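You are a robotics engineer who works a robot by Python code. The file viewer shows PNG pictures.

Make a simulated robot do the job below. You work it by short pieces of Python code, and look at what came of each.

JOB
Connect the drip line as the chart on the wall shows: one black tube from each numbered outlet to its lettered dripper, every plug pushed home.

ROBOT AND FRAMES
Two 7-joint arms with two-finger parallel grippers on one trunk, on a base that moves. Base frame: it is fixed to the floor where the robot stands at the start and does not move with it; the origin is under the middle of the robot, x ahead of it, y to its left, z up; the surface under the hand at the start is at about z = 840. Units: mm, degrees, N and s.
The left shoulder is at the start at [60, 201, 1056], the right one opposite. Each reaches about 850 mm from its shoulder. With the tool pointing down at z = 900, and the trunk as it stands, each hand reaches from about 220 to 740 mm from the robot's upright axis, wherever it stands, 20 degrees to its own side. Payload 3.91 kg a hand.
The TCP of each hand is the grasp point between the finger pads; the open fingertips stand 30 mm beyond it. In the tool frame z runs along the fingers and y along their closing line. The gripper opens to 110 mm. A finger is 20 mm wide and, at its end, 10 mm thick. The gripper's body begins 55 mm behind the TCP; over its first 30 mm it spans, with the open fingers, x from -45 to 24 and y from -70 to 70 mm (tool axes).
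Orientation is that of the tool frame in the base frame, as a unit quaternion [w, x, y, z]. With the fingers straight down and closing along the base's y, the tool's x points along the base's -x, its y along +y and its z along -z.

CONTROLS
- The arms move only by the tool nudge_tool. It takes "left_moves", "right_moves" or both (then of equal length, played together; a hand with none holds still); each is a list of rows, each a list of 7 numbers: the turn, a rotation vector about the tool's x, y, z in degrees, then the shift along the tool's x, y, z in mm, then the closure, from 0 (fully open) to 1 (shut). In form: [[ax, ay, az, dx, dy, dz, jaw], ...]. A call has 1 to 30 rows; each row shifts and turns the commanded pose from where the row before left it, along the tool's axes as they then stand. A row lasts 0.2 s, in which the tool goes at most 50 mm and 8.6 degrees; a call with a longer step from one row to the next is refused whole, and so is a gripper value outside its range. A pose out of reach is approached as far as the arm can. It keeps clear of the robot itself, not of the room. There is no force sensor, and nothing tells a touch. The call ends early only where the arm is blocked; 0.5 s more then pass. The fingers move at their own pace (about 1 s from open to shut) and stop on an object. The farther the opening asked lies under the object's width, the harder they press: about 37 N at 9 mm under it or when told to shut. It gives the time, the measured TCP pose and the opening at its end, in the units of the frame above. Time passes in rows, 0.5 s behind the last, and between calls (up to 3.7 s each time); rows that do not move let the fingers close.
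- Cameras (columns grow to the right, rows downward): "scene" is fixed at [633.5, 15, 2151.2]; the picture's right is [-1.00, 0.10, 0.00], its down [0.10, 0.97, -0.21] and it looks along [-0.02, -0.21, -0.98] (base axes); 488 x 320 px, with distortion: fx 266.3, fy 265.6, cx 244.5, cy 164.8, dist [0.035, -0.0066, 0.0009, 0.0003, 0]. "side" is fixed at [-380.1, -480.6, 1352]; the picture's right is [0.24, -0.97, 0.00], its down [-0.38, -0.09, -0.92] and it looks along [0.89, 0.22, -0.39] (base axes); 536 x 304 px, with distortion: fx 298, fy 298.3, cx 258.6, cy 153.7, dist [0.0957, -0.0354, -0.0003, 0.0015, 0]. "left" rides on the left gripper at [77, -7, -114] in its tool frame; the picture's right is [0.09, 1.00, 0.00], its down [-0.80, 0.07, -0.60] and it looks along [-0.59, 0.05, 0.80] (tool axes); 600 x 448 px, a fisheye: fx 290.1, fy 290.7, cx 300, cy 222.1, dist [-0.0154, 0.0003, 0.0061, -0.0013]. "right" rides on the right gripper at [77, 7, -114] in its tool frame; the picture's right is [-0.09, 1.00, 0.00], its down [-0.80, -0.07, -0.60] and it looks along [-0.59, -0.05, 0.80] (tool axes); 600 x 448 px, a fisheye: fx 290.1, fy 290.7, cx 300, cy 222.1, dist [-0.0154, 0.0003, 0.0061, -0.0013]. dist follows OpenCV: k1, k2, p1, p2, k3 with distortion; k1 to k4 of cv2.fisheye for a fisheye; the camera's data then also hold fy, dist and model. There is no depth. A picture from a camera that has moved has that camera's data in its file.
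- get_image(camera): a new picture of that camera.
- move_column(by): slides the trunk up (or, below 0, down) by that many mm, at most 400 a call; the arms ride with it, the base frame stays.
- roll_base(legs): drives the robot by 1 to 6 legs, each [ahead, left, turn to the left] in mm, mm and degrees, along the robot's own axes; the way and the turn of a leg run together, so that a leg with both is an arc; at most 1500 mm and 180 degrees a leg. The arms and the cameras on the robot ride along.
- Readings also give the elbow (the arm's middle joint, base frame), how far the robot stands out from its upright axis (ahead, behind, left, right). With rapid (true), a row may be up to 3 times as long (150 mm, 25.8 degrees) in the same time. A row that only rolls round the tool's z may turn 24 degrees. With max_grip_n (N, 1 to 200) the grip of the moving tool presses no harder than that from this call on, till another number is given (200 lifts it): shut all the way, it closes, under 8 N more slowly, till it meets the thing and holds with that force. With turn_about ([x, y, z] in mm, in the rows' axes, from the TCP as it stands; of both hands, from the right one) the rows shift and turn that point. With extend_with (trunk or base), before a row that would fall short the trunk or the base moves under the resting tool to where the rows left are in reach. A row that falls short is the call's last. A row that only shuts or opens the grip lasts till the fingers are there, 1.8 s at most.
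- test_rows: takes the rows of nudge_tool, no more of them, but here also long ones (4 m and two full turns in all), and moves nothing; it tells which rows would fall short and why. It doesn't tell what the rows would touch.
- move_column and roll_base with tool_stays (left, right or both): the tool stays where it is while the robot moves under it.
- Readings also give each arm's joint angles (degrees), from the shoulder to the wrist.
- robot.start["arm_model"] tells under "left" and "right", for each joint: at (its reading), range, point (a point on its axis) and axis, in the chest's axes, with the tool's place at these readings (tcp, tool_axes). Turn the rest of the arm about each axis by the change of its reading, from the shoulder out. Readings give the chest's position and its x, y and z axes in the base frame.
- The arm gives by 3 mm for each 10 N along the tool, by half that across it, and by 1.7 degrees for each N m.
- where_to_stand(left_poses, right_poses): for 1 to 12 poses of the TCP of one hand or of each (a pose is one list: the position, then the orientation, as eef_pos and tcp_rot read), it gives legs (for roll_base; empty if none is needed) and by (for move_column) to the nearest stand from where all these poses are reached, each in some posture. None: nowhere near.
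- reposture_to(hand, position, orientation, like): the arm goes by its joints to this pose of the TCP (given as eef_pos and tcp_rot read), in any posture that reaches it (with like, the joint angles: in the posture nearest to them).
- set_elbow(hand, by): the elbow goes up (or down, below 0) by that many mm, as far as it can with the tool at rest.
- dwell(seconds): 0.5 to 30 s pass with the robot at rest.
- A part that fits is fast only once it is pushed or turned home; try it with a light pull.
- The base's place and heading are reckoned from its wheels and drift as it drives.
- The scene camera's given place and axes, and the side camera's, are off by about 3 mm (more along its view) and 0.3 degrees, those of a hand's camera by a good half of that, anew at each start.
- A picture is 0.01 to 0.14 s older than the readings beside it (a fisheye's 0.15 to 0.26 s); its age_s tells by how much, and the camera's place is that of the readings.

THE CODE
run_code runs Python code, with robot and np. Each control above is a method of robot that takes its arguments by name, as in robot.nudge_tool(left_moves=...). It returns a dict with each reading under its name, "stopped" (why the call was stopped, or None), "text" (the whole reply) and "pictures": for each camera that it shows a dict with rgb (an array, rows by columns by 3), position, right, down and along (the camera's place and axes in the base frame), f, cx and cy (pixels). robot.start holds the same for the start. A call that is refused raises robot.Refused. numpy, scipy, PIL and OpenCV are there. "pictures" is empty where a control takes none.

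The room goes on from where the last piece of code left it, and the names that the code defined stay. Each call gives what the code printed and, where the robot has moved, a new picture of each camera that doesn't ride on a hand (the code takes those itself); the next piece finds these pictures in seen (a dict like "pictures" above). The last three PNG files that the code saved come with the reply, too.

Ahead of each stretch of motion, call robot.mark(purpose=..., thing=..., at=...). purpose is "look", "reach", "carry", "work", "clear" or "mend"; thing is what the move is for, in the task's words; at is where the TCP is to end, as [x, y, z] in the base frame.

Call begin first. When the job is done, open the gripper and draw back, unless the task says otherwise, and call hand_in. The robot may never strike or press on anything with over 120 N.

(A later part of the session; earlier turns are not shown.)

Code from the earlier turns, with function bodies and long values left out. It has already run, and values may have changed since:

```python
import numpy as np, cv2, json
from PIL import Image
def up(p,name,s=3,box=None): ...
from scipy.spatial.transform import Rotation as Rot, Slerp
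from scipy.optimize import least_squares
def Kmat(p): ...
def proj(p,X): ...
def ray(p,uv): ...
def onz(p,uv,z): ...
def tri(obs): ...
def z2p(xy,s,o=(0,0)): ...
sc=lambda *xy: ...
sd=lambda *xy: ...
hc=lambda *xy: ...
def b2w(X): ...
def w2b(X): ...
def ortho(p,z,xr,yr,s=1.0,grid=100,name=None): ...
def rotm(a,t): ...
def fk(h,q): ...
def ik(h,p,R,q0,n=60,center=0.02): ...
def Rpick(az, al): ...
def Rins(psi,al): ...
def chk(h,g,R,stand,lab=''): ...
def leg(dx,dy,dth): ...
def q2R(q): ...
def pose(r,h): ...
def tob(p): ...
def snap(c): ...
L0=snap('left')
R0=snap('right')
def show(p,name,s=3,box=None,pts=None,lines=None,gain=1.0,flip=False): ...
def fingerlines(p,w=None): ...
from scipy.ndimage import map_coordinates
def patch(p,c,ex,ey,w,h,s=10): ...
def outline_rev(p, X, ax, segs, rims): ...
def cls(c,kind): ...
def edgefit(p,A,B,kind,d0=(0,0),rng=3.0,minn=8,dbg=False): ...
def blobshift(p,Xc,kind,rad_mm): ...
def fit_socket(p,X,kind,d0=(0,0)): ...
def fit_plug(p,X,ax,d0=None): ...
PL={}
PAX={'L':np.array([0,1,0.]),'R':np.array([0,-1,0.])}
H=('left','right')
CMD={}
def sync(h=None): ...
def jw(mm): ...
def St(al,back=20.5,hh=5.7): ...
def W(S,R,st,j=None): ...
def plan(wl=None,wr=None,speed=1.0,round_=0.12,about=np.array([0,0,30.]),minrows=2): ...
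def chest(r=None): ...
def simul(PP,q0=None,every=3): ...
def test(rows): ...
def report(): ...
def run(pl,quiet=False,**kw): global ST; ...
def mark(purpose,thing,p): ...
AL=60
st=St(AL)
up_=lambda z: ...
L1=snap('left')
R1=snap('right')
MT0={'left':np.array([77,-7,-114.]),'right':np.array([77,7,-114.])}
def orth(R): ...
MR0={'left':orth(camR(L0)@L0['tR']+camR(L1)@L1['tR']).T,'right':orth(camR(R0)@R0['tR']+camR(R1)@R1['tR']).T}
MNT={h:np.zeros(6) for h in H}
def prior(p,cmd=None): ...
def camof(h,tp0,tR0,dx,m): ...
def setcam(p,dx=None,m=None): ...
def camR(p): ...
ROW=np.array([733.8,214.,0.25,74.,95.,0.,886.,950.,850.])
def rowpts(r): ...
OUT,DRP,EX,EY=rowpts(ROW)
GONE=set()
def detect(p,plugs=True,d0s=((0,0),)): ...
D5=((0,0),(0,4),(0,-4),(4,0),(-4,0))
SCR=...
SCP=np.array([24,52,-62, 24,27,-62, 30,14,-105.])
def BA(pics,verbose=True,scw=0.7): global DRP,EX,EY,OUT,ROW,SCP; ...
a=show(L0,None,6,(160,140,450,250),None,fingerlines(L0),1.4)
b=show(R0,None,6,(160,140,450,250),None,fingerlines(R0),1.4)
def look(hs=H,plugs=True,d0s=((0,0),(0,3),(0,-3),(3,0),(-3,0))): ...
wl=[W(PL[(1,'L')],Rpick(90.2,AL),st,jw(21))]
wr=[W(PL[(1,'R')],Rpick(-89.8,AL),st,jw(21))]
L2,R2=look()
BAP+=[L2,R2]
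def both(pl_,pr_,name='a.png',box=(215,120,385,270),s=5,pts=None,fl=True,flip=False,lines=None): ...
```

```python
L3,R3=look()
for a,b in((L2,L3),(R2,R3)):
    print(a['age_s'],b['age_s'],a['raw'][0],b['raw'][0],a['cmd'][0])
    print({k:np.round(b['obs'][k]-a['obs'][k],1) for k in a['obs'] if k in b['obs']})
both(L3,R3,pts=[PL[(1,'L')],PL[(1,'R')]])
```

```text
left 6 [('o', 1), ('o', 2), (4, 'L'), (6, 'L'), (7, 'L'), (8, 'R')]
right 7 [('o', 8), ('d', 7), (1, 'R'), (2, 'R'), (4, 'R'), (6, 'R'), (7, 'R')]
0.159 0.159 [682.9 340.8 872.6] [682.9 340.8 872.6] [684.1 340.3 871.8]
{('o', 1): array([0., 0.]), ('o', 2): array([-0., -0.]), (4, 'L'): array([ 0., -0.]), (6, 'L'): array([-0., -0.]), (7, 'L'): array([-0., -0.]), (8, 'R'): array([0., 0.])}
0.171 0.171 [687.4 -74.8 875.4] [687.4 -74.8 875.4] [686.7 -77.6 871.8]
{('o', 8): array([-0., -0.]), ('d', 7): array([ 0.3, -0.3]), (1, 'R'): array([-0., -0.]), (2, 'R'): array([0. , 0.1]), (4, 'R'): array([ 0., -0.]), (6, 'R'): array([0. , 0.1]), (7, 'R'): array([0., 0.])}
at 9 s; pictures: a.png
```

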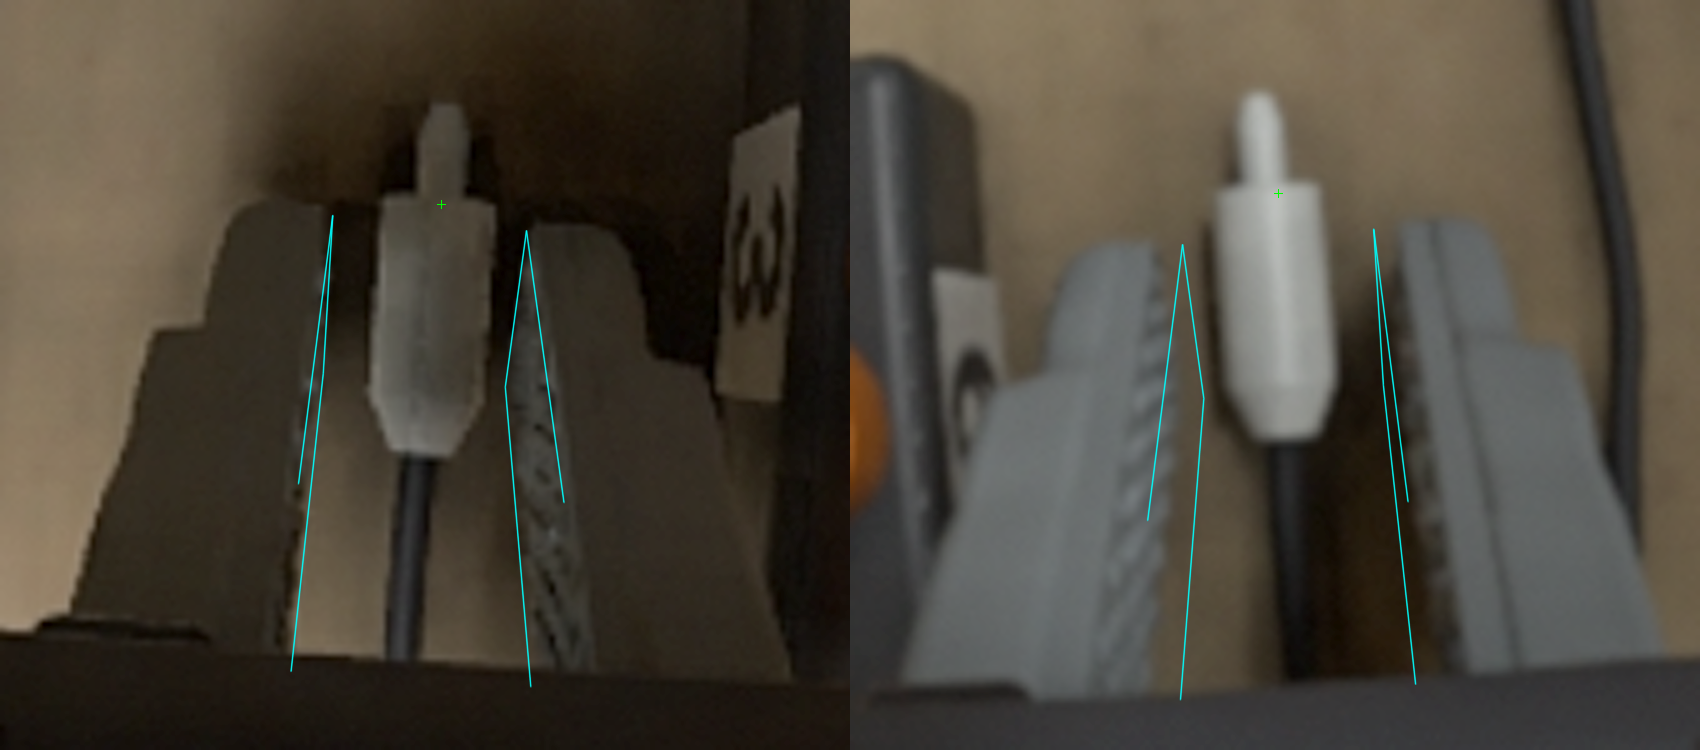

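```python
import inspect
_plan=plan
def plan(wl=None,wr=None,hold=1,jawat=0.0,**kw):
    # jaw orders are given in one step (at the fraction jawat of their leg), and 'hold' rows let the arm settle
    rows,PP=_plan(wl,wr,**kw)
    for h,w in(('left',wl),('right',wr)):
        if not w: continue
        js=[CMD[h][2]]
        for x in w:
            if x is not None and x[2] is not None and abs(x[2]-js[-1])>1e-9: js.append(x[2])
        k=0
        for i,r in enumerate(rows[h]):
            if k+1<len(js):
                fr=(r[6]-js[k])/(js[k+1]-js[k])
                if fr>jawat+1e-6 or i==len(rows[h])-1: k+=1
            r[6]=float(js[k]); PP[h][i]=(PP[h][i][0],PP[h][i][1],float(js[k]))
        for _ in range(hold): rows[h].append([0.]*6+[float(js[-1])]); PP[h].append((PP[h][-1][0],PP[h][-1][1],float(js[-1])))
    return rows,PP
def adopt(p): CMD[p['cam']][0]=p['tp'].copy(); CMD[p['cam']][1]=p['tR'].copy()
def addgrip(pl,js):
    rows,PP=pl
    for h in rows:
        j=js.get(h,PP[h][-1][2]); rows[h].append([0.]*6+[float(j)]); PP[h].append((PP[h][-1][0],PP[h][-1][1],float(j)))
    return pl
adopt(L2); adopt(R2)
wl=[W(PL[(1,'L')]+[0,0.3,0],Rpick(90.2,AL),st)]; wr=[W(PL[(1,'R')]+[0,-0.3,0],Rpick(-89.8,AL),st)]
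print(wl[0][0]-CMD['left'][0],wr[0][0]-CMD['right'][0])
mark('reach','plugs of the black tube for outlet 9 to dripper H',wr[-1][0])
run(addgrip(plan(wl,wr,hold=0,minrows=1),{'left':1,'right':1}))
GONE|={(1,'L'),(1,'R')}
L3,R3=look()
both(L3,R3,pts=[L3['tp']+L3['tR']@st,R3['tp']+R3['tR']@st])
```

```text
[ 1.1 -0.4 -0.4] [ 1.2 -2.5 -2.9]
left tcp [685.8 340.7 871.3] meas-cmd [ 1.6  0.1 -0.3] rot [ 0.2 -0.3  0. ] open 10.5 q [-9.2, 55.0, -3.3, 80.4, -53.6, 65.4, -50.0]
right tcp [688.5 -78.9 870.6] meas-cmd [ 1.3 -0.9 -1. ] rot [-0.1  0.3 -0.2] open 10.6 q [-2.3, 60.3, 17.7, 76.2, -65.8, 79.0, -41.7]
chest [ 132.8  103.1 1055.1] t 10.3
left 8 [('o', 1), ('o', 2), (4, 'L'), (6, 'L'), (7, 'L'), (8, 'R')]
right 9 [('o', 8), ('d', 7), (2, 'R'), (4, 'R'), (6, 'R'), (7, 'R')]
at 10 s; pictures: scene, side, a.png
```

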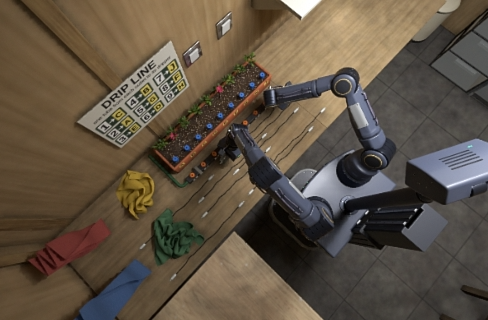

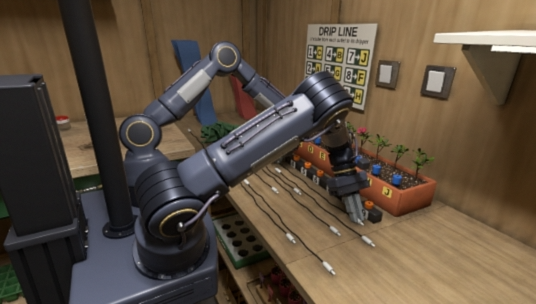

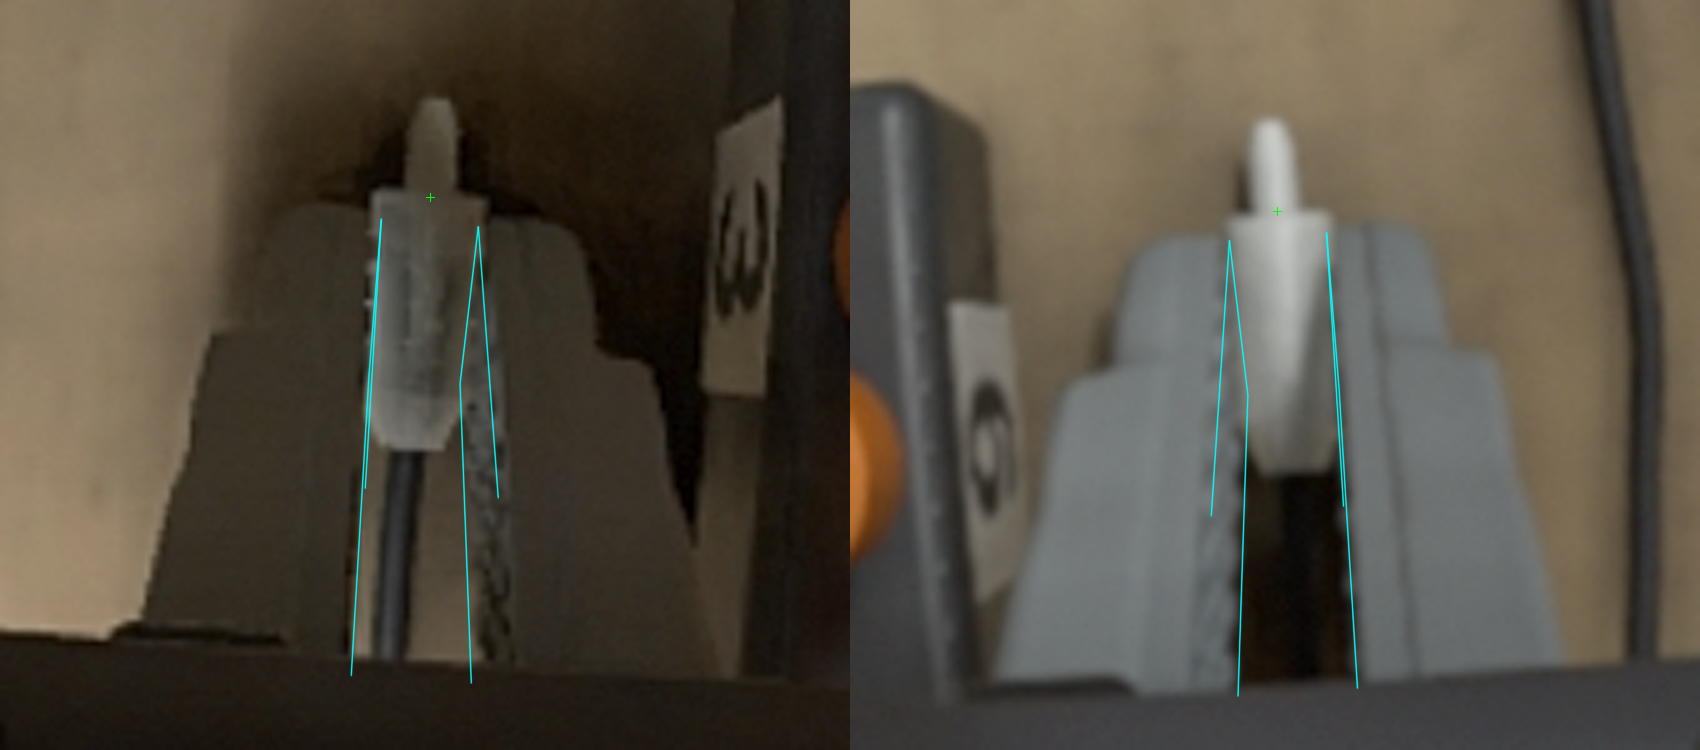

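```python
BAP+=[L3,R3]; BA(BAP,verbose=False)
def fit_held(p,S,ax,d0=(0,0),body=True):
    # outline of the barb and the plug's shoulder, for a plug in a hand
    X=np.array(S,float); ax=np.array(ax,float); v=X-p['position']; v/=np.linalg.norm(v); n=np.cross(ax,v); n/=np.linalg.norm(n); t=np.cross(v,n); t*=np.sign(t@ax)
    A=[];B=[]
    for s in (2,3.2,4.4,5.6,6.8):
        for sg in(-1,1): A.append(X+s*ax+sg*2.6*n); B.append(sg*n)
    for o in(-0.6,0,0.6): A.append(X+11*ax+o*n+abs(v@ax)*1.5*t); B.append(t)
    if abs(v@ax)<0.2:
        for o in(-5,-4.3,4.3,5): A.append(X+o*n+abs(v@ax)*np.sqrt(37-o*o)*t); B.append(t)
    r=edgefit(p,np.array(A),np.array(B),'g',d0,rng=3.0,minn=9)
    if r is None or r['info']<1.2: return None
    r['uv']=proj(p,X)[0]+r['d']; return r
_cls=cls
def cls(c,kind):
    if kind=='g': return (c[...,2]>0.62*c[...,0])&(c[...,2]<1.15*c[...,0])&(c[...,0]>30)
    return _cls(c,kind)
pt=lambda al:np.array([np.sin(np.radians(al)),0,np.cos(np.radians(al))])
HS={}
for p in (L3,R3):
    r=fit_held(p,p['tp']+p['tR']@st,p['tR']@pt(AL)); print(r)
    if r: HS[p['cam']]=(onz(p,r['uv'],ROW[8])[0]-p['tp'])@p['tR']
    print(HS,p['dx']); adopt(p)
HS.setdefault('left',st+[0.2,0,0.1])
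def carry(psl,psr,SL,SR,mids=None):
    out=[]
    for h,ps,S,az in(('left',psl,SL,90),('right',psr,SR,-90)):
        s=HS[h]; S0=CMD[h][0]+CMD[h][1]@s; R0_=CMD[h][1]; R1_=Rins(ps,AL); sl=Slerp([0,1],Rot.from_matrix([R0_,R1_]))
        out.append((h,S0,sl,S,s))
    return out
for psl,psr in((-45,20),(-45,45),(-55,60)):
    c=carry(psl,psr,DRP[7]+up_(32),OUT[8]+up_(32))
    (_,S0,sl,S,s),(_,S0r,slr,Sr,sr)=c
    wl=[W(S0+[-8,-15,50],sl(0.03).as_matrix(),s),W([730,220,1010],sl(0.55).as_matrix(),s),W(S+[-25,25,30],sl(0.95).as_matrix(),s),W(S,sl(1).as_matrix(),s)]
    wr=[W(S0r+[-8,5,50],slr(0.03).as_matrix(),sr),W([680,-100,960],slr(0.55).as_matrix(),sr),W(Sr+[-10,-5,20],slr(0.95).as_matrix(),sr),W(Sr,slr(1).as_matrix(),sr)]
    pl=plan(wl,wr); print(psl,psr,len(pl[0]['left'])); simul(pl[1]); print(test(pl[0]))
```

```text
ROW [735.41 215.19   0.28  74.44  95.9    0.04 882.34 946.73 846.02] 
 sd [0.36 0.35 0.07 0.12 0.34 0.21 1.25 1.28 1.24]
ML [-0.75  0.66  1.65  0.01  0.02 -0.01] [0.67 0.21 1.06 0.08 0.09 0.08]
MR [ 1.96 -0.56  1.37  0.21 -0.19  0.18] [0.72 0.21 1.07 0.07 0.1  0.08]
None
{} [ 0.  -0.2 -0.3  0.  -0.  -0. ]
None
{} [-0.2 -0.5  1.5  0.1 -0.3  0. ]
Traceback (most recent call last):
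  File "code19", line 33, in <module>
    c=carry(psl,psr,DRP[7]+up_(32),OUT[8]+up_(32))
  File "code19", line 29, in carry
    s=HS[h]; S0=CMD[h][0]+CMD[h][1]@s; R0_=CMD[h][1]; R1_=Rins(ps,AL); sl=Slerp([0,1],Rot.from_matrix([R0_,R1_]))
      ~~^^^
KeyError: 'right'
at 10 s; pictures: none, as the robot has not moved
```

```python
def edgefit(p,A,B,kind,d0=(0,0),rng=3.0,minn=8,dbg=False):
    im=p['rgb'].astype(float); u=proj(p,A); nn=proj(p,A+0.2*B)-u; nn/=np.linalg.norm(nn,axis=1)[:,None]
    d=np.array(d0,float); gr=0
    for it in range(4):
        r=rng if it<2 else 2.0
        ts=np.arange(-r,r+.01,0.25)
        U=u[:,None,:]+d+ts[None,:,None]*nn[:,None,:]
        if U[...,0].min()<1 or U[...,1].min()<1 or U[...,0].max()>im.shape[1]-2 or U[...,1].max()>im.shape[0]-2: return None
        C=np.stack([map_coordinates(im[...,k],[U[...,1],U[...,0]],order=1) for k in range(3)],-1)
        off=np.full(len(A),np.nan)
        for i in range(len(A)):
            ci=C[i,:3].mean(0); co=C[i,-3:].mean(0); dv=ci-co
            if not cls(ci,kind) or np.linalg.norm(dv)<(12 if kind=='g' else 25): continue
            if kind in('o','b') and cls(co,kind): continue
            f=(C[i]-co)@dv/(dv@dv); k=np.where((f[:-1]>=.5)&(f[1:]<.5))[0]
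            if len(k)!=1: continue
            k=k[0]; off[i]=ts[k]+0.25*(f[k]-.5)/(f[k]-f[k+1])
        ok=~np.isnan(off)
        if dbg: print(off)
        if ok.sum()<minn: return None
        M=np.c_[nn[ok],np.ones(ok.sum())]
        s=least_squares(lambda x:np.r_[M@x-off[ok],0.7*x[2],0.05*x[:2]],np.zeros(3),loss='soft_l1',f_scale=0.3)
        d=d+s.x[:2]; gr=s.x[2]
    info=np.linalg.eigvalsh(nn[ok].T@nn[ok])
    return dict(d=d,grow=gr,n=int(ok.sum()),N=len(A),rms=float(np.sqrt(np.mean(s.fun[:-3]**2))),info=info[0])
def cls(c,kind):
    if kind=='g': return (c[...,2]>0.45*c[...,0])&(c[...,2]<1.25*c[...,0])&(c[...,0]>18)
    return _cls(c,kind)
HS={}
for p in (L3,R3):
    r=fit_held(p,p['tp']+p['tR']@st,p['tR']@pt(AL)); print(r)
    if r: HS[p['cam']]=(onz(p,r['uv'],ROW[8])[0]-p['tp'])@p['tR']
print(HS)
HS.setdefault('left',st+[0.2,0,0.1]); HS.setdefault('right',st)
for psl,psr in((-45,20),(-45,45),(-55,60)):
    c=carry(psl,psr,DRP[7]+up_(32),OUT[8]+up_(32))
    (_,S0,sl,S,s),(_,S0r,slr,Sr,sr)=c
    wl=[W(S0+[-8,-15,50],sl(0.03).as_matrix(),s),W([730,220,1010],sl(0.55).as_matrix(),s),W(S+[-25,25,30],sl(0.95).as_matrix(),s),W(S,sl(1).as_matrix(),s)]
    wr=[W(S0r+[-8,5,50],slr(0.03).as_matrix(),sr),W([680,-100,960],slr(0.55).as_matrix(),sr),W(Sr+[-10,-5,20],slr(0.95).as_matrix(),sr),W(Sr,slr(1).as_matrix(),sr)]
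    pl=plan(wl,wr); print(psl,psr,len(pl[0]['left'])); simul(pl[1]); print(test(pl[0]))
```

```text
{'d': array([-0.4, -0.2]), 'grow': np.float64(0.28174634517114455), 'n': 17, 'N': 17, 'rms': 0.15437007893939714, 'info': np.float64(7.000036242211804), 'uv': array([300.2, 159.2])}
{'d': array([-0.3,  0.6]), 'grow': np.float64(-0.2851743443617808), 'n': 17, 'N': 17, 'rms': 0.11216464636053122, 'info': np.float64(7.000023466203106), 'uv': array([299.8, 162.7])}
{'left': array([10.5, -0.2, 35.8]), 'right': array([ 9.6, -0.3, 36.7])}
-45 20 18
left 2 [-11.  46.  -0.  80. -45.  68. -52.] e0 wrist [ 678.  237. 1133.]
left 5 [ -8.  40.   5.  77. -32.  64. -51.] e0 wrist [ 677.  253. 1195.]
left 8 [ -5.  36.  10.  76. -21.  56. -48.] e0 wrist [ 668.  267. 1233.]
left 11 [ -6.  41.  14.  77. -13.  38. -39.] e0 wrist [ 669.  227. 1209.]
left 14 [-10.  50.  16.  76.  -9.  15. -32.] e0 wrist [ 673.  162. 1156.]
left 17 [ -9.  58.  19.  71.  -9.   7. -32.] e0 wrist [ 689.  136. 1108.]
right 2 [ -2.  49.  18.  82. -57.  75. -40.] e0 wrist [ 669.   -1. 1125.]
right 5 [  4.  37.  19.  90. -49.  59. -32.] e0 wrist [ 637.  -61. 1165.]
right 8 [ 11.  27.  20.  99. -40.  40. -27.] e0 wrist [ 595. -113. 1182.]
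right 11 [ 17.  26.  18. 107. -35.  16. -20.] e0 wrist [ 567. -146. 1144.]
right 14 [ 16.  30.  11. 113. -30. -13. -13.] e0 wrist [ 546. -157. 1082.]
right 17 [ 16.  36.   8. 113. -26. -24. -12.] e0 wrist [ 545. -152. 1044.]
every row is in reach
-45 45 16
left 2 [-11.  46.   0.  80. -44.  68. -52.] e0 wrist [ 678.  238. 1139.]
left 5 [ -7.  39.   7.  77. -30.  63. -50.] e0 wrist [ 676.  257. 1207.]
left 8 [ -5.  37.  13.  77. -17.  50. -45.] e0 wrist [ 667.  257. 1230.]
left 11 [ -8.  45.  16.  77. -11.  25. -35.] e0 wrist [ 670.  192. 1181.]
left 14 [ -9.  58.  19.  71.  -9.   7. -32.] e0 wrist [ 689.  136. 1108.]
left 15 [ -9.  58.  19.  71.  -9.   7. -32.] e0 wrist [ 689.  136. 1108.]
right 2 [ -1.  48.  19.  81. -56.  74. -43.] e0 wrist [ 671.  -10. 1131.]
right 5 [ 10.  36.  24.  88. -42.  59. -45.] e0 wrist [ 644.  -91. 1176.]
right 8 [ 25.  30.  31.  94. -24.  42. -52.] e0 wrist [ 612. -164. 1177.]
right 11 [ 43.  38.  43.  98.  -8.  24. -65.] e0 wrist [ 597. -213. 1113.]
right 14 [ 54.  52.  54.  99.  -4.  14. -73.] e0 wrist [ 592. -227. 1044.]
right 15 [ 54.  52.  54.  99.  -5.  14. -73.] e0 wrist [ 592. -227. 1044.]
every row is in reach
-55 60 16
left 2 [-10.  46.   1.  79. -44.  69. -54.] e0 wrist [ 680.  239. 1138.]
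left 5 [ -6.  40.   8.  75. -28.  65. -55.] e0 wrist [ 683.  262. 1208.]
left 8 [ -2.  39.  15.  73. -15.  55. -53.] e0 wrist [ 682.  266. 1231.]
left 11 [ -3.  48.  22.  72.  -5.  33. -48.] e0 wrist [ 693.  209. 1182.]
left 14 [ -2.  62.  30.  65.  -2.  18. -52.] e0 wrist [ 716.  159. 1108.]
left 15 [ -2.  62.  30.  65.  -2.  18. -52.] e0 wrist [ 716.  159. 1108.]
right 2 [ -1.  48.  19.  81. -56.  75. -45.] e0 wrist [ 674.  -11. 1131.]
right 5 [ 11.  38.  25.  85. -40.  62. -52.] e0 wrist [ 655.  -97. 1177.]
right 8 [ 27.  34.  33.  88. -21.  51. -64.] e0 wrist [ 635. -178. 1179.]
right 11 [ 43.  42.  44.  89.  -4.  40. -78.] e0 wrist [ 632. -238. 1114.]
right 14 [ 51.  55.  51.  87.   2.  35. -88.] e0 wrist [ 634. -259. 1044.]
right 15 [ 51.  55.  51.  87.   2.  35. -88.] e0 wrist [ 634. -259. 1044.]
every row is in reach
at 10 s; pictures: scene, side
```

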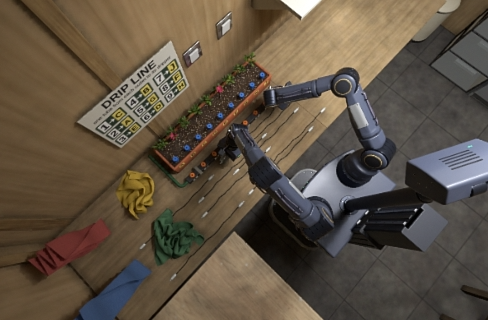

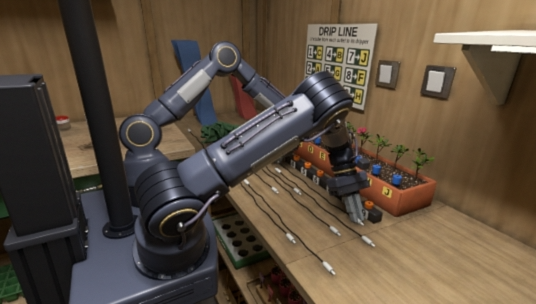

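```python
PSI={'left':-55,'right':20}
c=carry(PSI['left'],PSI['right'],DRP[7]+up_(30),OUT[8]+up_(30))
(_,S0,sl,S,s),(_,S0r,slr,Sr,sr)=c
wl=[W(S0+[-8,-15,50],sl(0.03).as_matrix(),s),W([730,220,1010],sl(0.55).as_matrix(),s),W(S+[-25,25,30],sl(0.95).as_matrix(),s),W(S,sl(1).as_matrix(),s)]
wr=[W(S0r+[-8,5,50],slr(0.03).as_matrix(),sr),W([680,-100,960],slr(0.55).as_matrix(),sr),W(Sr+[-10,-5,20],slr(0.95).as_matrix(),sr),W(Sr,slr(1).as_matrix(),sr)]
pl=plan(wl,wr,speed=0.8)
mark('carry','black tube to dripper H and outlet 9',wl[-1][0])
run(pl)
L4,R4=look()
show(L4,'a.png',2,None,np.vstack([OUT,DRP,[L4['tp']+L4['tR']@HS['left'],R4['tp']+R4['tR']@HS['right']]]),None,1.3,True)
show(R4,'b.png',2,None,np.vstack([OUT,DRP,[L4['tp']+L4['tR']@HS['left'],R4['tp']+R4['tR']@HS['right']]]),None,1.3,True)
up(seen['side'],'c.png',4,(220,60,460,260)) if False else None
```

```text
left tcp [ 817.6   12.3 1002. ] meas-cmd [-0.1 -1.3 -1.7] rot [-0.1  0.2  0.1] open 10.5 q [-0.9, 62.6, 31.0, 65.9, -5.6, 17.2, -49.4]
right tcp [712.5 -92.7 935.3] meas-cmd [ 1.  -1.2 -3.7] rot [-0.5  0.2  0.5] open 10.6 q [4.9, 36.4, -5.4, 113.1, -34.3, -28.3, 0.3]
chest [ 132.9  102.4 1055.6] t 14.8
left 10 [('o', 8), ('d', 7), ('d', 8)]
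right 11 [('d', 0), ('d', 1), ('d', 2), ('d', 3)]
at 15 s; pictures: scene, side, a.png, b.png
```

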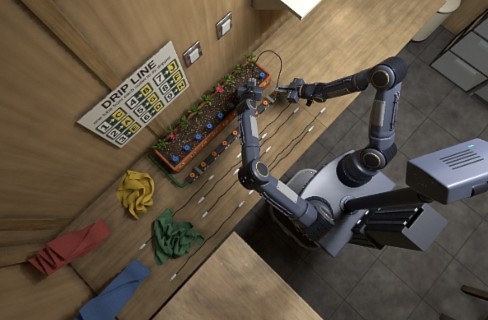

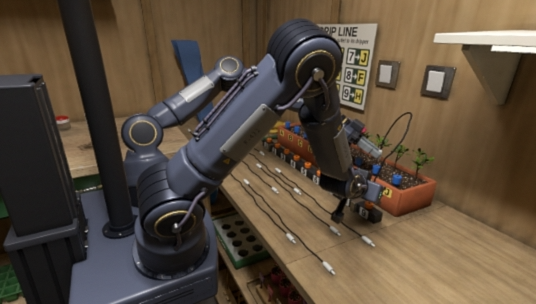

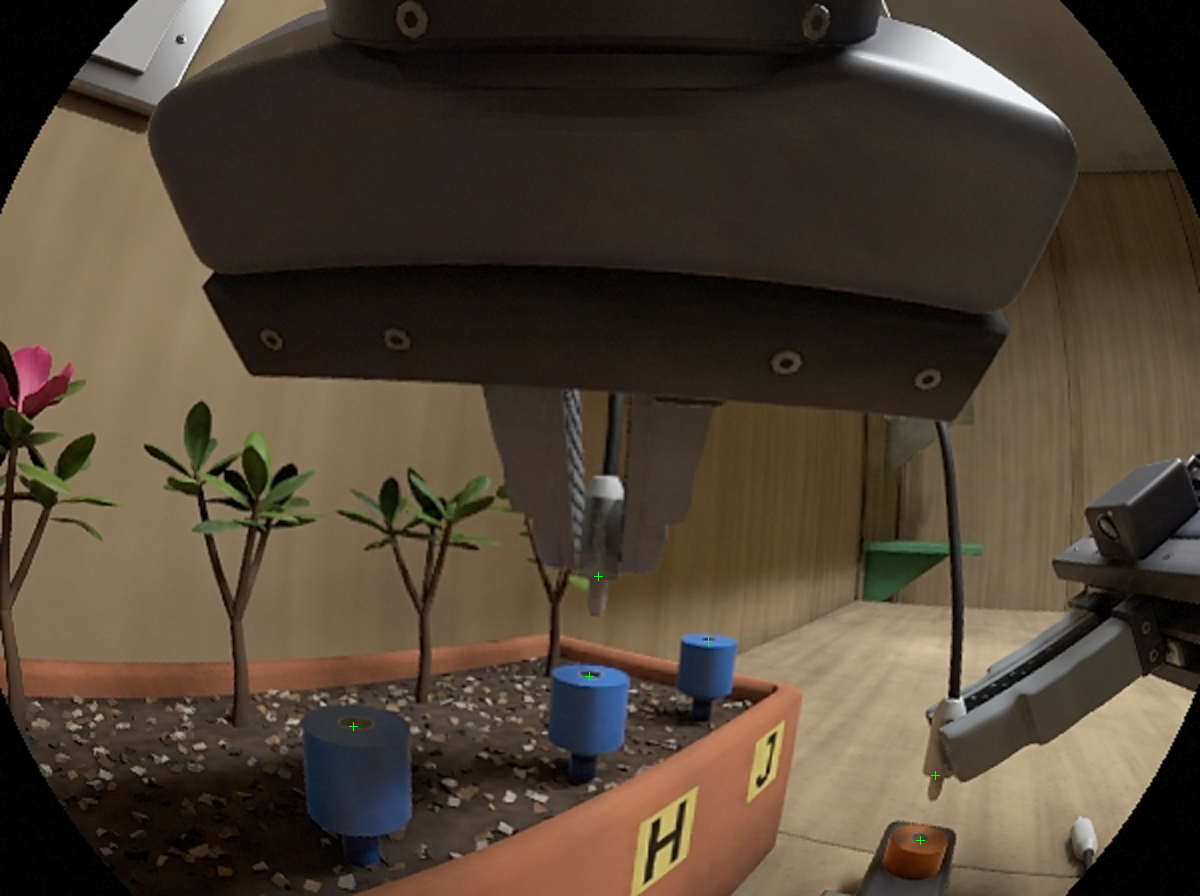

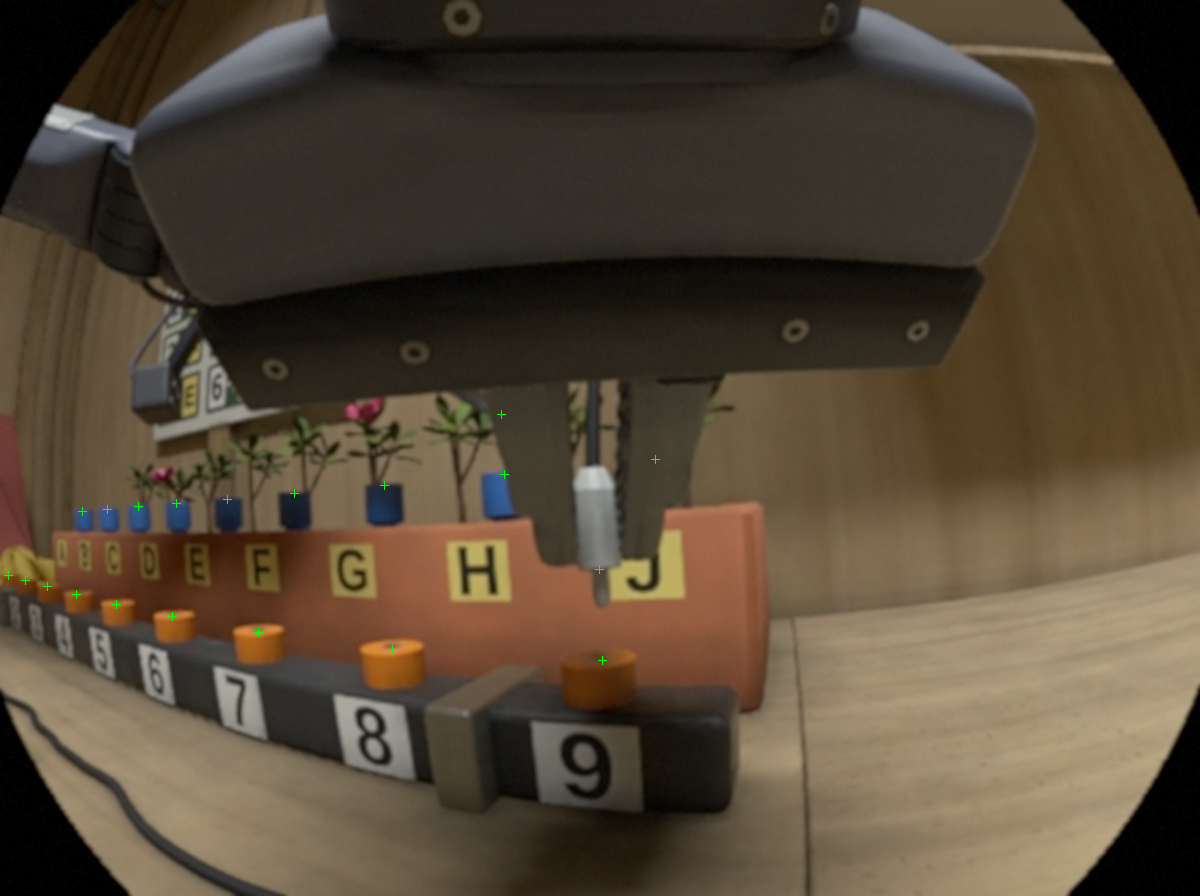

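```python
for nm,p,uv in(('out9',R4,(1200-600,896-685)),('out8',R4,(1200-392,896-668)),('planter',R4,(1200-660,896-640)),('planter2',R4,(1200-400,896-620)),('G',L4,(1200-360,896-790)),('Gtop',L4,(1200-330,896-722)),('F',R4,(1200-295,896-512)),('o9',L4,(1200-915,896-860))):
    print(nm,p['rgb'][uv[1]//2,uv[0]//2])
def cls(c,kind):
    R,Gc,B=c[...,0],c[...,1],c[...,2]
    if kind=='g': return (B>0.45*R)&(B<1.25*R)&(R>18)
    if kind=='o': return (R>40)&(B<0.27*R)&(Gc>0.3*R)&(Gc<0.68*R)
    if kind=='b': return (B>28)&(R<0.72*B)
    return _cls(c,kind)
def fit_socket(p,X,kind,d0=(0,0),dbg=False):
    X=np.array(X,float); A,B=outline_rev(p,X,(0,0,1),[(-8.5 if kind=='o' else -15,-1.5,11,6)],[(0,11,1,13,70)])
    r=edgefit(p,A,B,kind,d0,dbg=dbg)
    if dbg: print(r)
    if r is None or r['n']<0.6*r['N'] or r['info']<2.5 or r['rms']>0.42 or abs(r['grow'])>0.7: return None
    r['uv']=proj(p,X)[0]+r['d']; return r
for p in (L4,R4): print(list(detect(p,True,D5).keys()))
fit_socket(R4,OUT[8],'o',dbg=True);
```

```text
out9 [60 24  4]
out8 [141  69  14]
planter [115  62  39]
planter2 [112  59  36]
G [21 26 36]
Gtop [33 35 39]
F [10 14 21]
o9 [56 17  2]
[('d', 7), ('d', 8)]
[('d', 0), ('d', 1), ('d', 2), ('d', 3)]
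[nan 0.9 nan 0.9 nan nan nan nan nan 1.4 nan nan nan 0.5 0.7 nan nan nan nan nan nan nan nan nan nan]
None
at 15 s; pictures: none, as the robot has not moved
```

```python
def cls(c,kind):
    R,Gc,B=c[...,0],c[...,1],c[...,2]
    if kind=='g': return (B>0.45*R)&(B<1.25*R)&(R>18)
    if kind=='o': return (R>22)&(B<0.24*R+1.5)&(Gc>0.2*R)&(Gc<0.7*R)
    if kind=='b': return (B>14)&(R<0.8*B)
    return _cls(c,kind)
def edgefit(p,A,B,kind,d0=(0,0),rng=3.0,minn=8,dbg=False):
    im=p['rgb'].astype(float); u=proj(p,A); nn=proj(p,A+0.2*B)-u; nn/=np.linalg.norm(nn,axis=1)[:,None]
    d=np.array(d0,float); gr=0
    for it in range(4):
        r=rng if it<2 else 2.5
        ts=np.arange(-r,r+.01,0.25)
        U=u[:,None,:]+d+ts[None,:,None]*nn[:,None,:]
        if U[...,0].min()<1 or U[...,1].min()<1 or U[...,0].max()>im.shape[1]-2 or U[...,1].max()>im.shape[0]-2: return None
        C=np.stack([map_coordinates(im[...,k],[U[...,1],U[...,0]],order=1) for k in range(3)],-1)
        off=np.full(len(A),np.nan); why=''
        for i in range(len(A)):
            ci=C[i,:3].mean(0); co=C[i,-3:].mean(0); dv=ci-co
            if not cls(ci,kind): why+='c'; continue
            if np.linalg.norm(dv)<(25 if kind=='w' else 11): why+='v'; continue
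            if kind=='o' and co[0]>30 and co[2]<0.13*co[0] or kind=='b' and co[0]<0.55*co[2] and co[2]>30: why+='o'; continue
            f=(C[i]-co)@dv/(dv@dv); k=np.where((f[:-1]>=.5)&(f[1:]<.5))[0]
            if len(k)!=1: why+='m'; continue
            k=k[0]; off[i]=ts[k]+0.25*(f[k]-.5)/(f[k]-f[k+1]); why+='.'
        ok=~np.isnan(off)
        if dbg: print(why,off)
        if ok.sum()<minn: return None
        M=np.c_[nn[ok],np.ones(ok.sum())]
        s=least_squares(lambda x:np.r_[M@x-off[ok],0.7*x[2],0.05*x[:2]],np.zeros(3),loss='soft_l1',f_scale=0.3)
        d=d+s.x[:2]; gr=s.x[2]
    info=np.linalg.eigvalsh(nn[ok].T@nn[ok])
    return dict(d=d,grow=gr,n=int(ok.sum()),N=len(A),rms=float(np.sqrt(np.mean(s.fun[:-3]**2))),info=info[0])
for p in (L4,R4): print(list(detect(p,True,D5).keys()))
fit_socket(R4,OUT[8],'o',dbg=True); fit_socket(R4,OUT[7],'o',dbg=True); fit_socket(L4,OUT[8],'o',dbg=True);
def circ(X,r,ax=(0,0,1)):
    ax=np.array(ax,float); a=np.cross(ax,[1,0.3,0.1]); a/=np.linalg.norm(a); b=np.cross(ax,a); t=np.linspace(0,2*np.pi,40)
    return np.array(X)+r*(np.outer(np.cos(t),a)+np.outer(np.sin(t),b))
show(R4,'a.png',7,(260,85,500,190),None,[circ(X,11) for X in OUT[5:]],1.6,True)
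show(L4,'b.png',5,(110,0,460,200),None,[circ(X,11) for X in list(DRP[6:])+[OUT[8]]],1.6,True)
```

```text
[('d', 7), ('d', 8), (2, 'R')]
[('o', 2), ('o', 3), ('o', 4), ('o', 6), ('o', 7), ('o', 8), ('d', 0), ('d', 1), ('d', 2), ('d', 3), ('d', 4), ('d', 5), ('d', 6)]
c.c.c.c.c........cccc.... [ nan  0.9  nan  0.9  nan  1.3  nan  1.3  nan  1.4 -1.8  1.8 -0.2  0.5  0.7  0.8  0.2  nan  nan  nan  nan  1.1  0.5  0.8  0.7]
.................c.cc.... [-1.3  0.  -1.3  0.  -1.4  0.3 -1.7  0.2 -1.5  0.1 -1.   0.7  0.1  0.2  0.5  0.2  0.   nan -0.5  nan  nan -0.  -0.2 -0.5 -0.5]
.................c.cc..v. [-0.9 -0.4 -0.8 -0.4 -0.8 -0.3 -1.  -0.4 -0.9 -0.4 -0.5  0.1 -0.1 -0.   0.2 -0.3 -0.   nan -0.5  nan  nan -0.8 -0.9  nan -1.1]
................vc.cc..v. [-0.7 -0.6 -0.7 -0.6 -0.7 -0.5 -0.8 -0.5 -0.6 -0.5 -0.3 -0.1 -0.2 -0.1 -0.  -0.5  nan  nan -0.6  nan  nan -1.  -1.1  nan -1.3]
{'d': array([2.4, 1.4]), 'grow': np.float64(-0.5453214166942297), 'n': 20, 'N': 25, 'rms': 0.31489092710265465, 'info': np.float64(7.209277381897364)}
.................ccc..... [-1.  -0.1 -0.6 -0.1 -0.4 -0.1 -0.5 -0.2 -0.4 -0.2 -1.  -0.3  1.5  1.6  1.4  1.3  1.3  nan  nan  nan  1.4  1.4  1.3  1.5  1.5]
.................cccc.... [-0.5 -0.1 -0.3 -0.2 -0.4 -0.2 -0.3 -0.3 -0.9 -0.4 -0.9 -0.2 -0.5 -0.6 -0.4 -0.4 -0.3  nan  nan  nan  nan -0.3 -0.4 -0.4 -0.3]
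.................cccc.... [-0.3 -0.2 -0.  -0.2 -0.2 -0.3 -0.2 -0.4 -0.5 -0.4 -0.7 -0.2 -0.4 -0.5 -0.3 -0.3 -0.2  nan  nan  nan  nan -0.3 -0.3 -0.3 -0.4]
.................ccc..... [-0.3 -0.2 -0.  -0.2 -0.2 -0.3 -0.1 -0.4 -0.4 -0.4 -0.7 -0.2 -0.4 -0.4 -0.2 -0.2 -0.2  nan  nan  nan -0.3 -0.2 -0.3 -0.3 -0.3]
{'d': array([0.5, 1.7]), 'grow': np.float64(-0.26485972204398844), 'n': 22, 'N': 25, 'rms': 0.1268716293306512, 'info': np.float64(9.306877284059752)}
...........c....ccccccccc [-0.4  1.2 -0.7  1.2 -0.3  1.3 -0.7  1.3 -0.6  1.5 -0.9  nan -0.3 -0.  -0.1  2.2  nan  nan  nan  nan  nan  nan  nan  nan  nan]
...........c...cccccccccc [0.7 0.3 0.5 0.1 0.7 0.4 0.4 0.2 0.5 0.1 0.5 nan 0.4 0.4 2.5 nan nan nan nan nan nan nan nan nan nan]
...............cccccccccc [ 0.5  0.4  0.5  0.3  0.5  0.5  0.4  0.4  0.4  0.6  0.5  0.6  0.2  0.2 -0.1  nan  nan  nan  nan  nan  nan  nan  nan  nan  nan]
...............cccccccccc [0.5 0.5 0.3 0.3 0.6 0.5 0.3 0.5 0.4 0.6 0.3 0.8 0.4 0.4 0.2 nan nan nan nan nan nan nan nan nan nan]
{'d': array([0.9, 0.2]), 'grow': np.float64(0.4528975750429379), 'n': 15, 'N': 25, 'rms': 0.1358269764292148, 'info': np.float64(1.6024232106823098)}
at 15 s; pictures: a.png, b.png
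```

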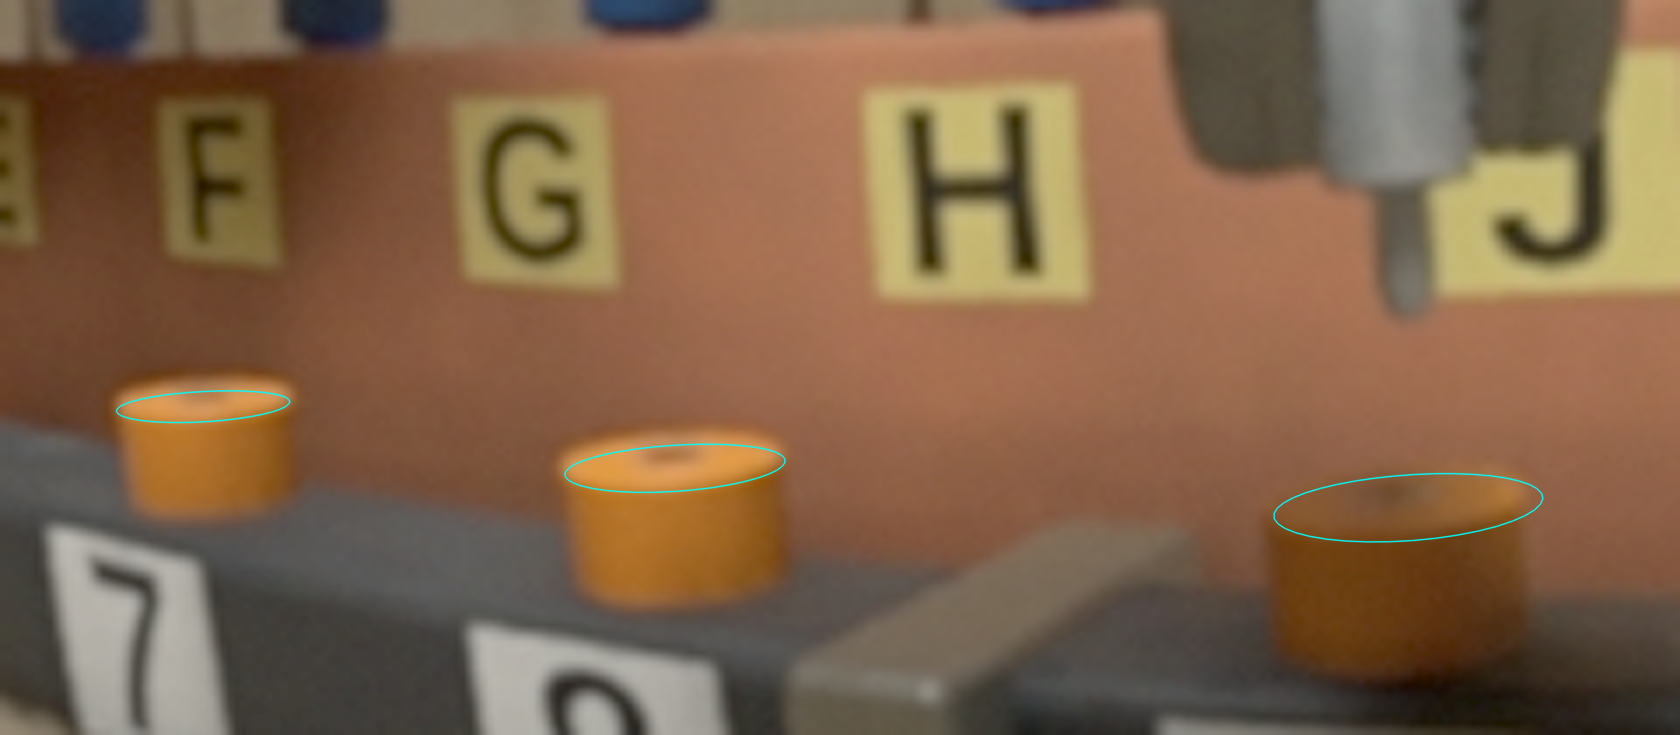

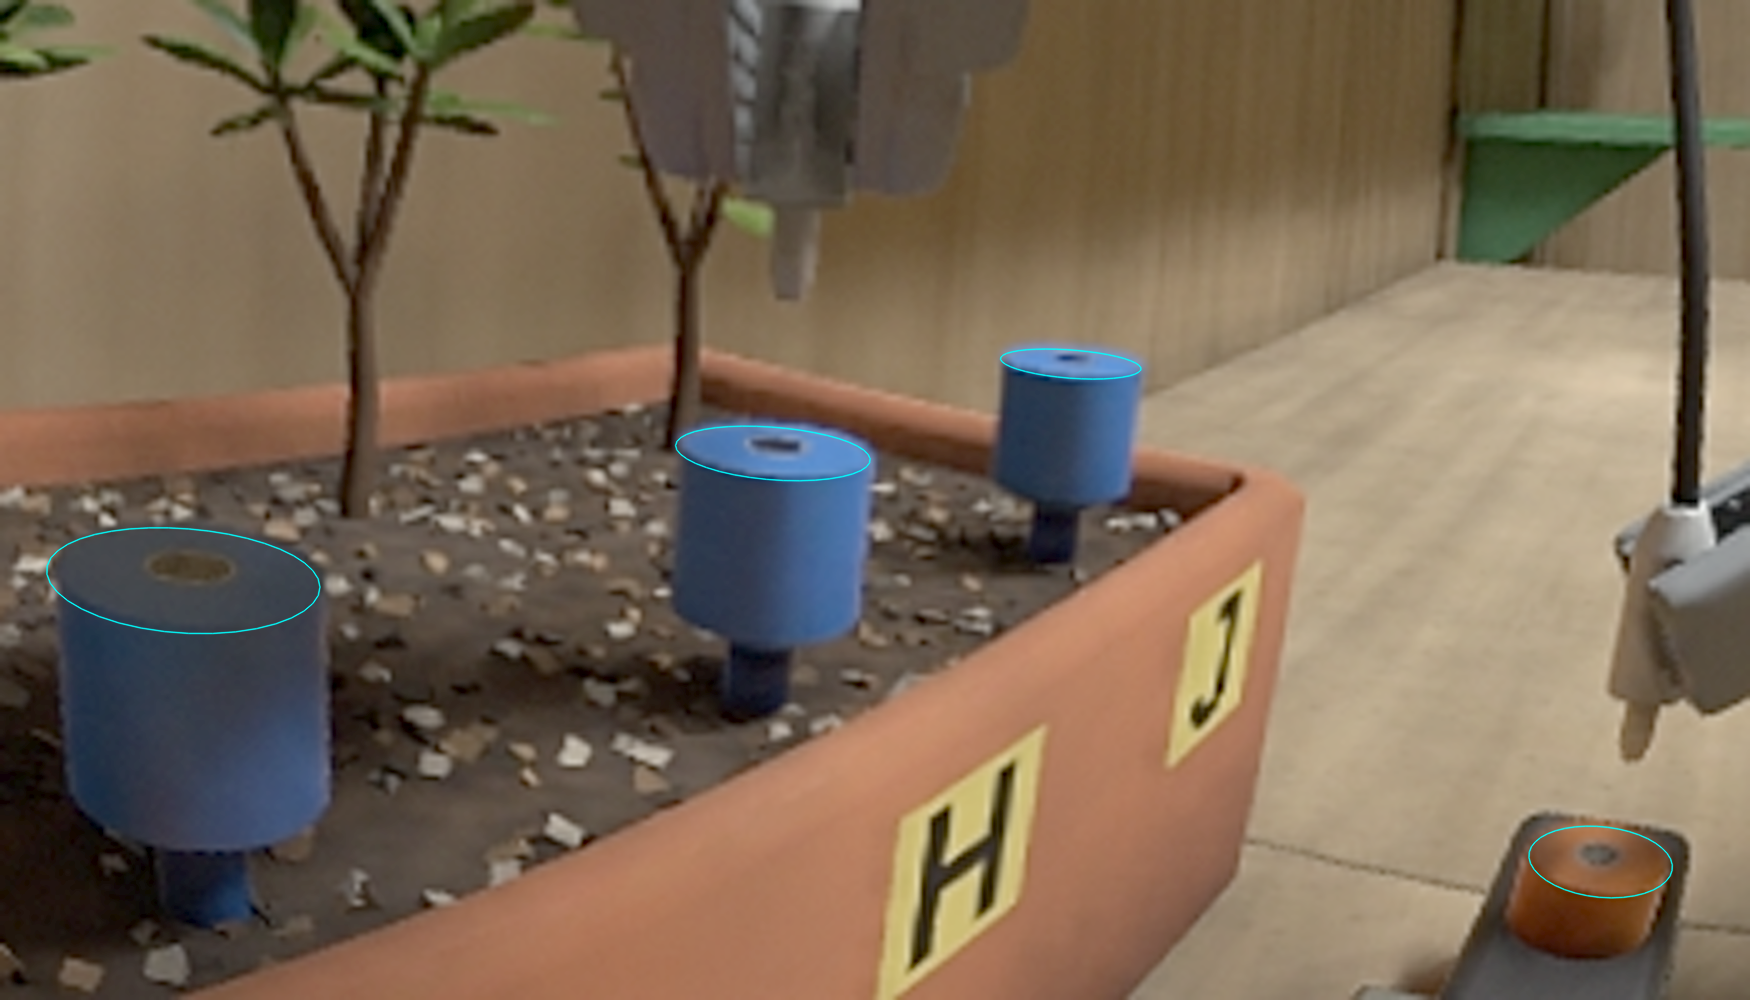

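```python
def fit_socket(p,X,kind,d0=(0,0),dbg=False,top=True):
    X=np.array(X,float); hh=12 if kind=='o' else 20
    A,B=outline_rev(p,X,(0,0,1),[(-hh+2,-2,11,6)],([(0,11,1,11,70)] if top else [])+[(-hh,11,-1,10,65)])
    r=edgefit(p,A,B,kind,d0,dbg=dbg)
    if dbg: print(r)
    if r is None or r['n']<0.52*r['N'] or r['info']<2.5 or r['rms']>0.42 or abs(r['grow'])>0.8: return None
    r['uv']=proj(p,X)[0]+r['d']; return r
for p in (L4,R4): print(list(detect(p,True,D5).keys()))
for p in (L4,R4):
    for k in p['obs']:
        if k[0] in('o','d'):
            r=fit_socket(p,(OUT if k[0]=='o' else DRP)[k[1]],'o' if k[0]=='o' else 'b'); 
            if r: print(p['cam'],k,r['d'],r['n'],'%.2f %.2f'%(r['grow'],r['rms']))
BAP+=[L4,R4]; BA(BAP)
def held(p,q=None,al=None,ref=None):
    # shoulder of the plug in p's hand: direction from its own camera, depth from the grasp (or from the other camera q)
    h=p['cam']; al=al or AL; S=p['tp']+p['tR']@HS[h]; ax=p['tR']@pt(al); obs=[]
    for c in (p,q):
        if c is None: continue
        best=None
        for d0 in D5:
            r=fit_held(c,S,ax,d0)
            if r and r['rms']<0.4 and abs(r['grow'])<0.8 and (best is None or r['n']>best['n']): best=r
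        if best: obs.append((c,best['uv'])); print('  held',h,'by',c['cam'],best['d'],best['n'],'%.2f %.2f'%(best['grow'],best['rms']))
    f=lambda X:np.concatenate([(proj(c,X)[0]-uv)/0.3 for c,uv in obs]+[(X-S)/0.8])
    X=least_squares(f,S).x; print('  ',h,'in tool',(X-p['tp'])@p['tR'],'was',HS[h]); return X
XL=held(L4); XR=held(R4,L4)
print(XL-DRP[7],XR-OUT[8])
show(R4,'a.png',7,(260,85,500,190),[XR,XR-up_(11)],[circ(X,11) for X in OUT[5:]],1.6,True)
show(L4,'b.png',5,(110,0,460,200),[XL,XR,XL-up_(11),XR-up_(11)],[circ(X,11) for X in list(DRP[6:])+[OUT[8]]],1.6,True)
```

```text
[('o', 8), ('d', 7), ('d', 8), (2, 'R')]
[('o', 2), ('o', 4), ('o', 5), ('o', 6), ('o', 7), ('o', 8), ('d', 0), ('d', 1), ('d', 2), ('d', 3), ('d', 4), ('d', 5), ('d', 6), ('d', 7)]
left ('o', 8) [0.6 1.3] 24 0.35 0.31
left ('d', 7) [-1.   0.8] 33 0.03 0.35
left ('d', 8) [-0.5  0.5] 33 0.03 0.41
right ('o', 4) [-0.3  1. ] 30 -0.09 0.38
right ('o', 6) [0.3 1.2] 31 -0.10 0.38
right ('o', 7) [0.5 1.4] 30 -0.11 0.24
right ('o', 8) [2.3 0.9] 31 -0.44 0.30
right ('d', 0) [-0.1  0. ] 33 0.16 0.34
right ('d', 1) [-0.8  0.1] 33 0.05 0.29
right ('d', 2) [-0.6  0.2] 32 0.05 0.20
right ('d', 3) [-0.6  0.2] 31 0.09 0.30
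right ('d', 5) [ 1.  -0.8] 19 0.61 0.18
right ('d', 7) [-0.8 -0.8] 18 0.70 0.11
ROW [735.14 215.12   0.29  74.32  95.69   0.09 883.83 947.65 846.74] 
 sd [0.32 0.33 0.05 0.11 0.25 0.18 0.55 0.52 0.61]
ML [-0.74  0.55  0.71  0.    0.06 -0.1 ] [0.39 0.19 0.48 0.07 0.08 0.07]
MR [ 2.09 -0.65  0.57  0.24 -0.29  0.1 ] [0.43 0.18 0.5  0.06 0.09 0.07]
0 left [ 0.56 -0.25 -0.98  0.07 -0.05 -0.08]
1 right [ 0.47  0.14 -0.12  0.02  0.01 -0.  ]
2 left [-0.38  0.63 -0.26  0.02  0.06  0.03]
3 right [ 0.47 -0.1   0.12 -0.06  0.07  0.01]
4 left [ 0.13  0.25  0.07 -0.01 -0.03 -0.02]
5 right [-0.96  0.06 -0.57 -0.05 -0.02 -0.02]
8 left [-0.07 -0.09 -0.17  0.03 -0.04 -0.04]
9 right [-0.07 -0.67  1.38  0.11 -0.36  0.03]
10 left [-0.    0.81  0.32 -0.06  0.13 -0.01]
11 right [-0.31 -0.8   0.49  0.01 -0.05  0.04]
[(0, 0.27, 1.3), (1, 0.3, 1.0), (2, 0.16, 0.4), (3, 0.16, 0.3), (4, 0.09, 0.2), (5, 0.18, 0.4), (8, 0.11, 0.3), (9, 0.47, 1.3), (10, 0.28, 0.7), (11, 0.68, 2.0), ('left', 0.23, 0.4), ('right', 0.17, 0.3)]
screws [ 24.06  46.12 -63.73  23.84  25.38 -63.59]
  held left by left [-0.4  0.2] 17 0.12 0.14
   left in tool [10.4 -0.4 35.7] was [10.5 -0.2 35.8]
  held right by right [-0.3  1.2] 17 -0.21 0.14
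   right in tool [ 9.  -0.5 36.4] was [ 9.6 -0.3 36.7]
[ 0.1 -0.2 28.6] [ 0.6 -2.3 26.2]
at 15 s; pictures: a.png, b.png
```

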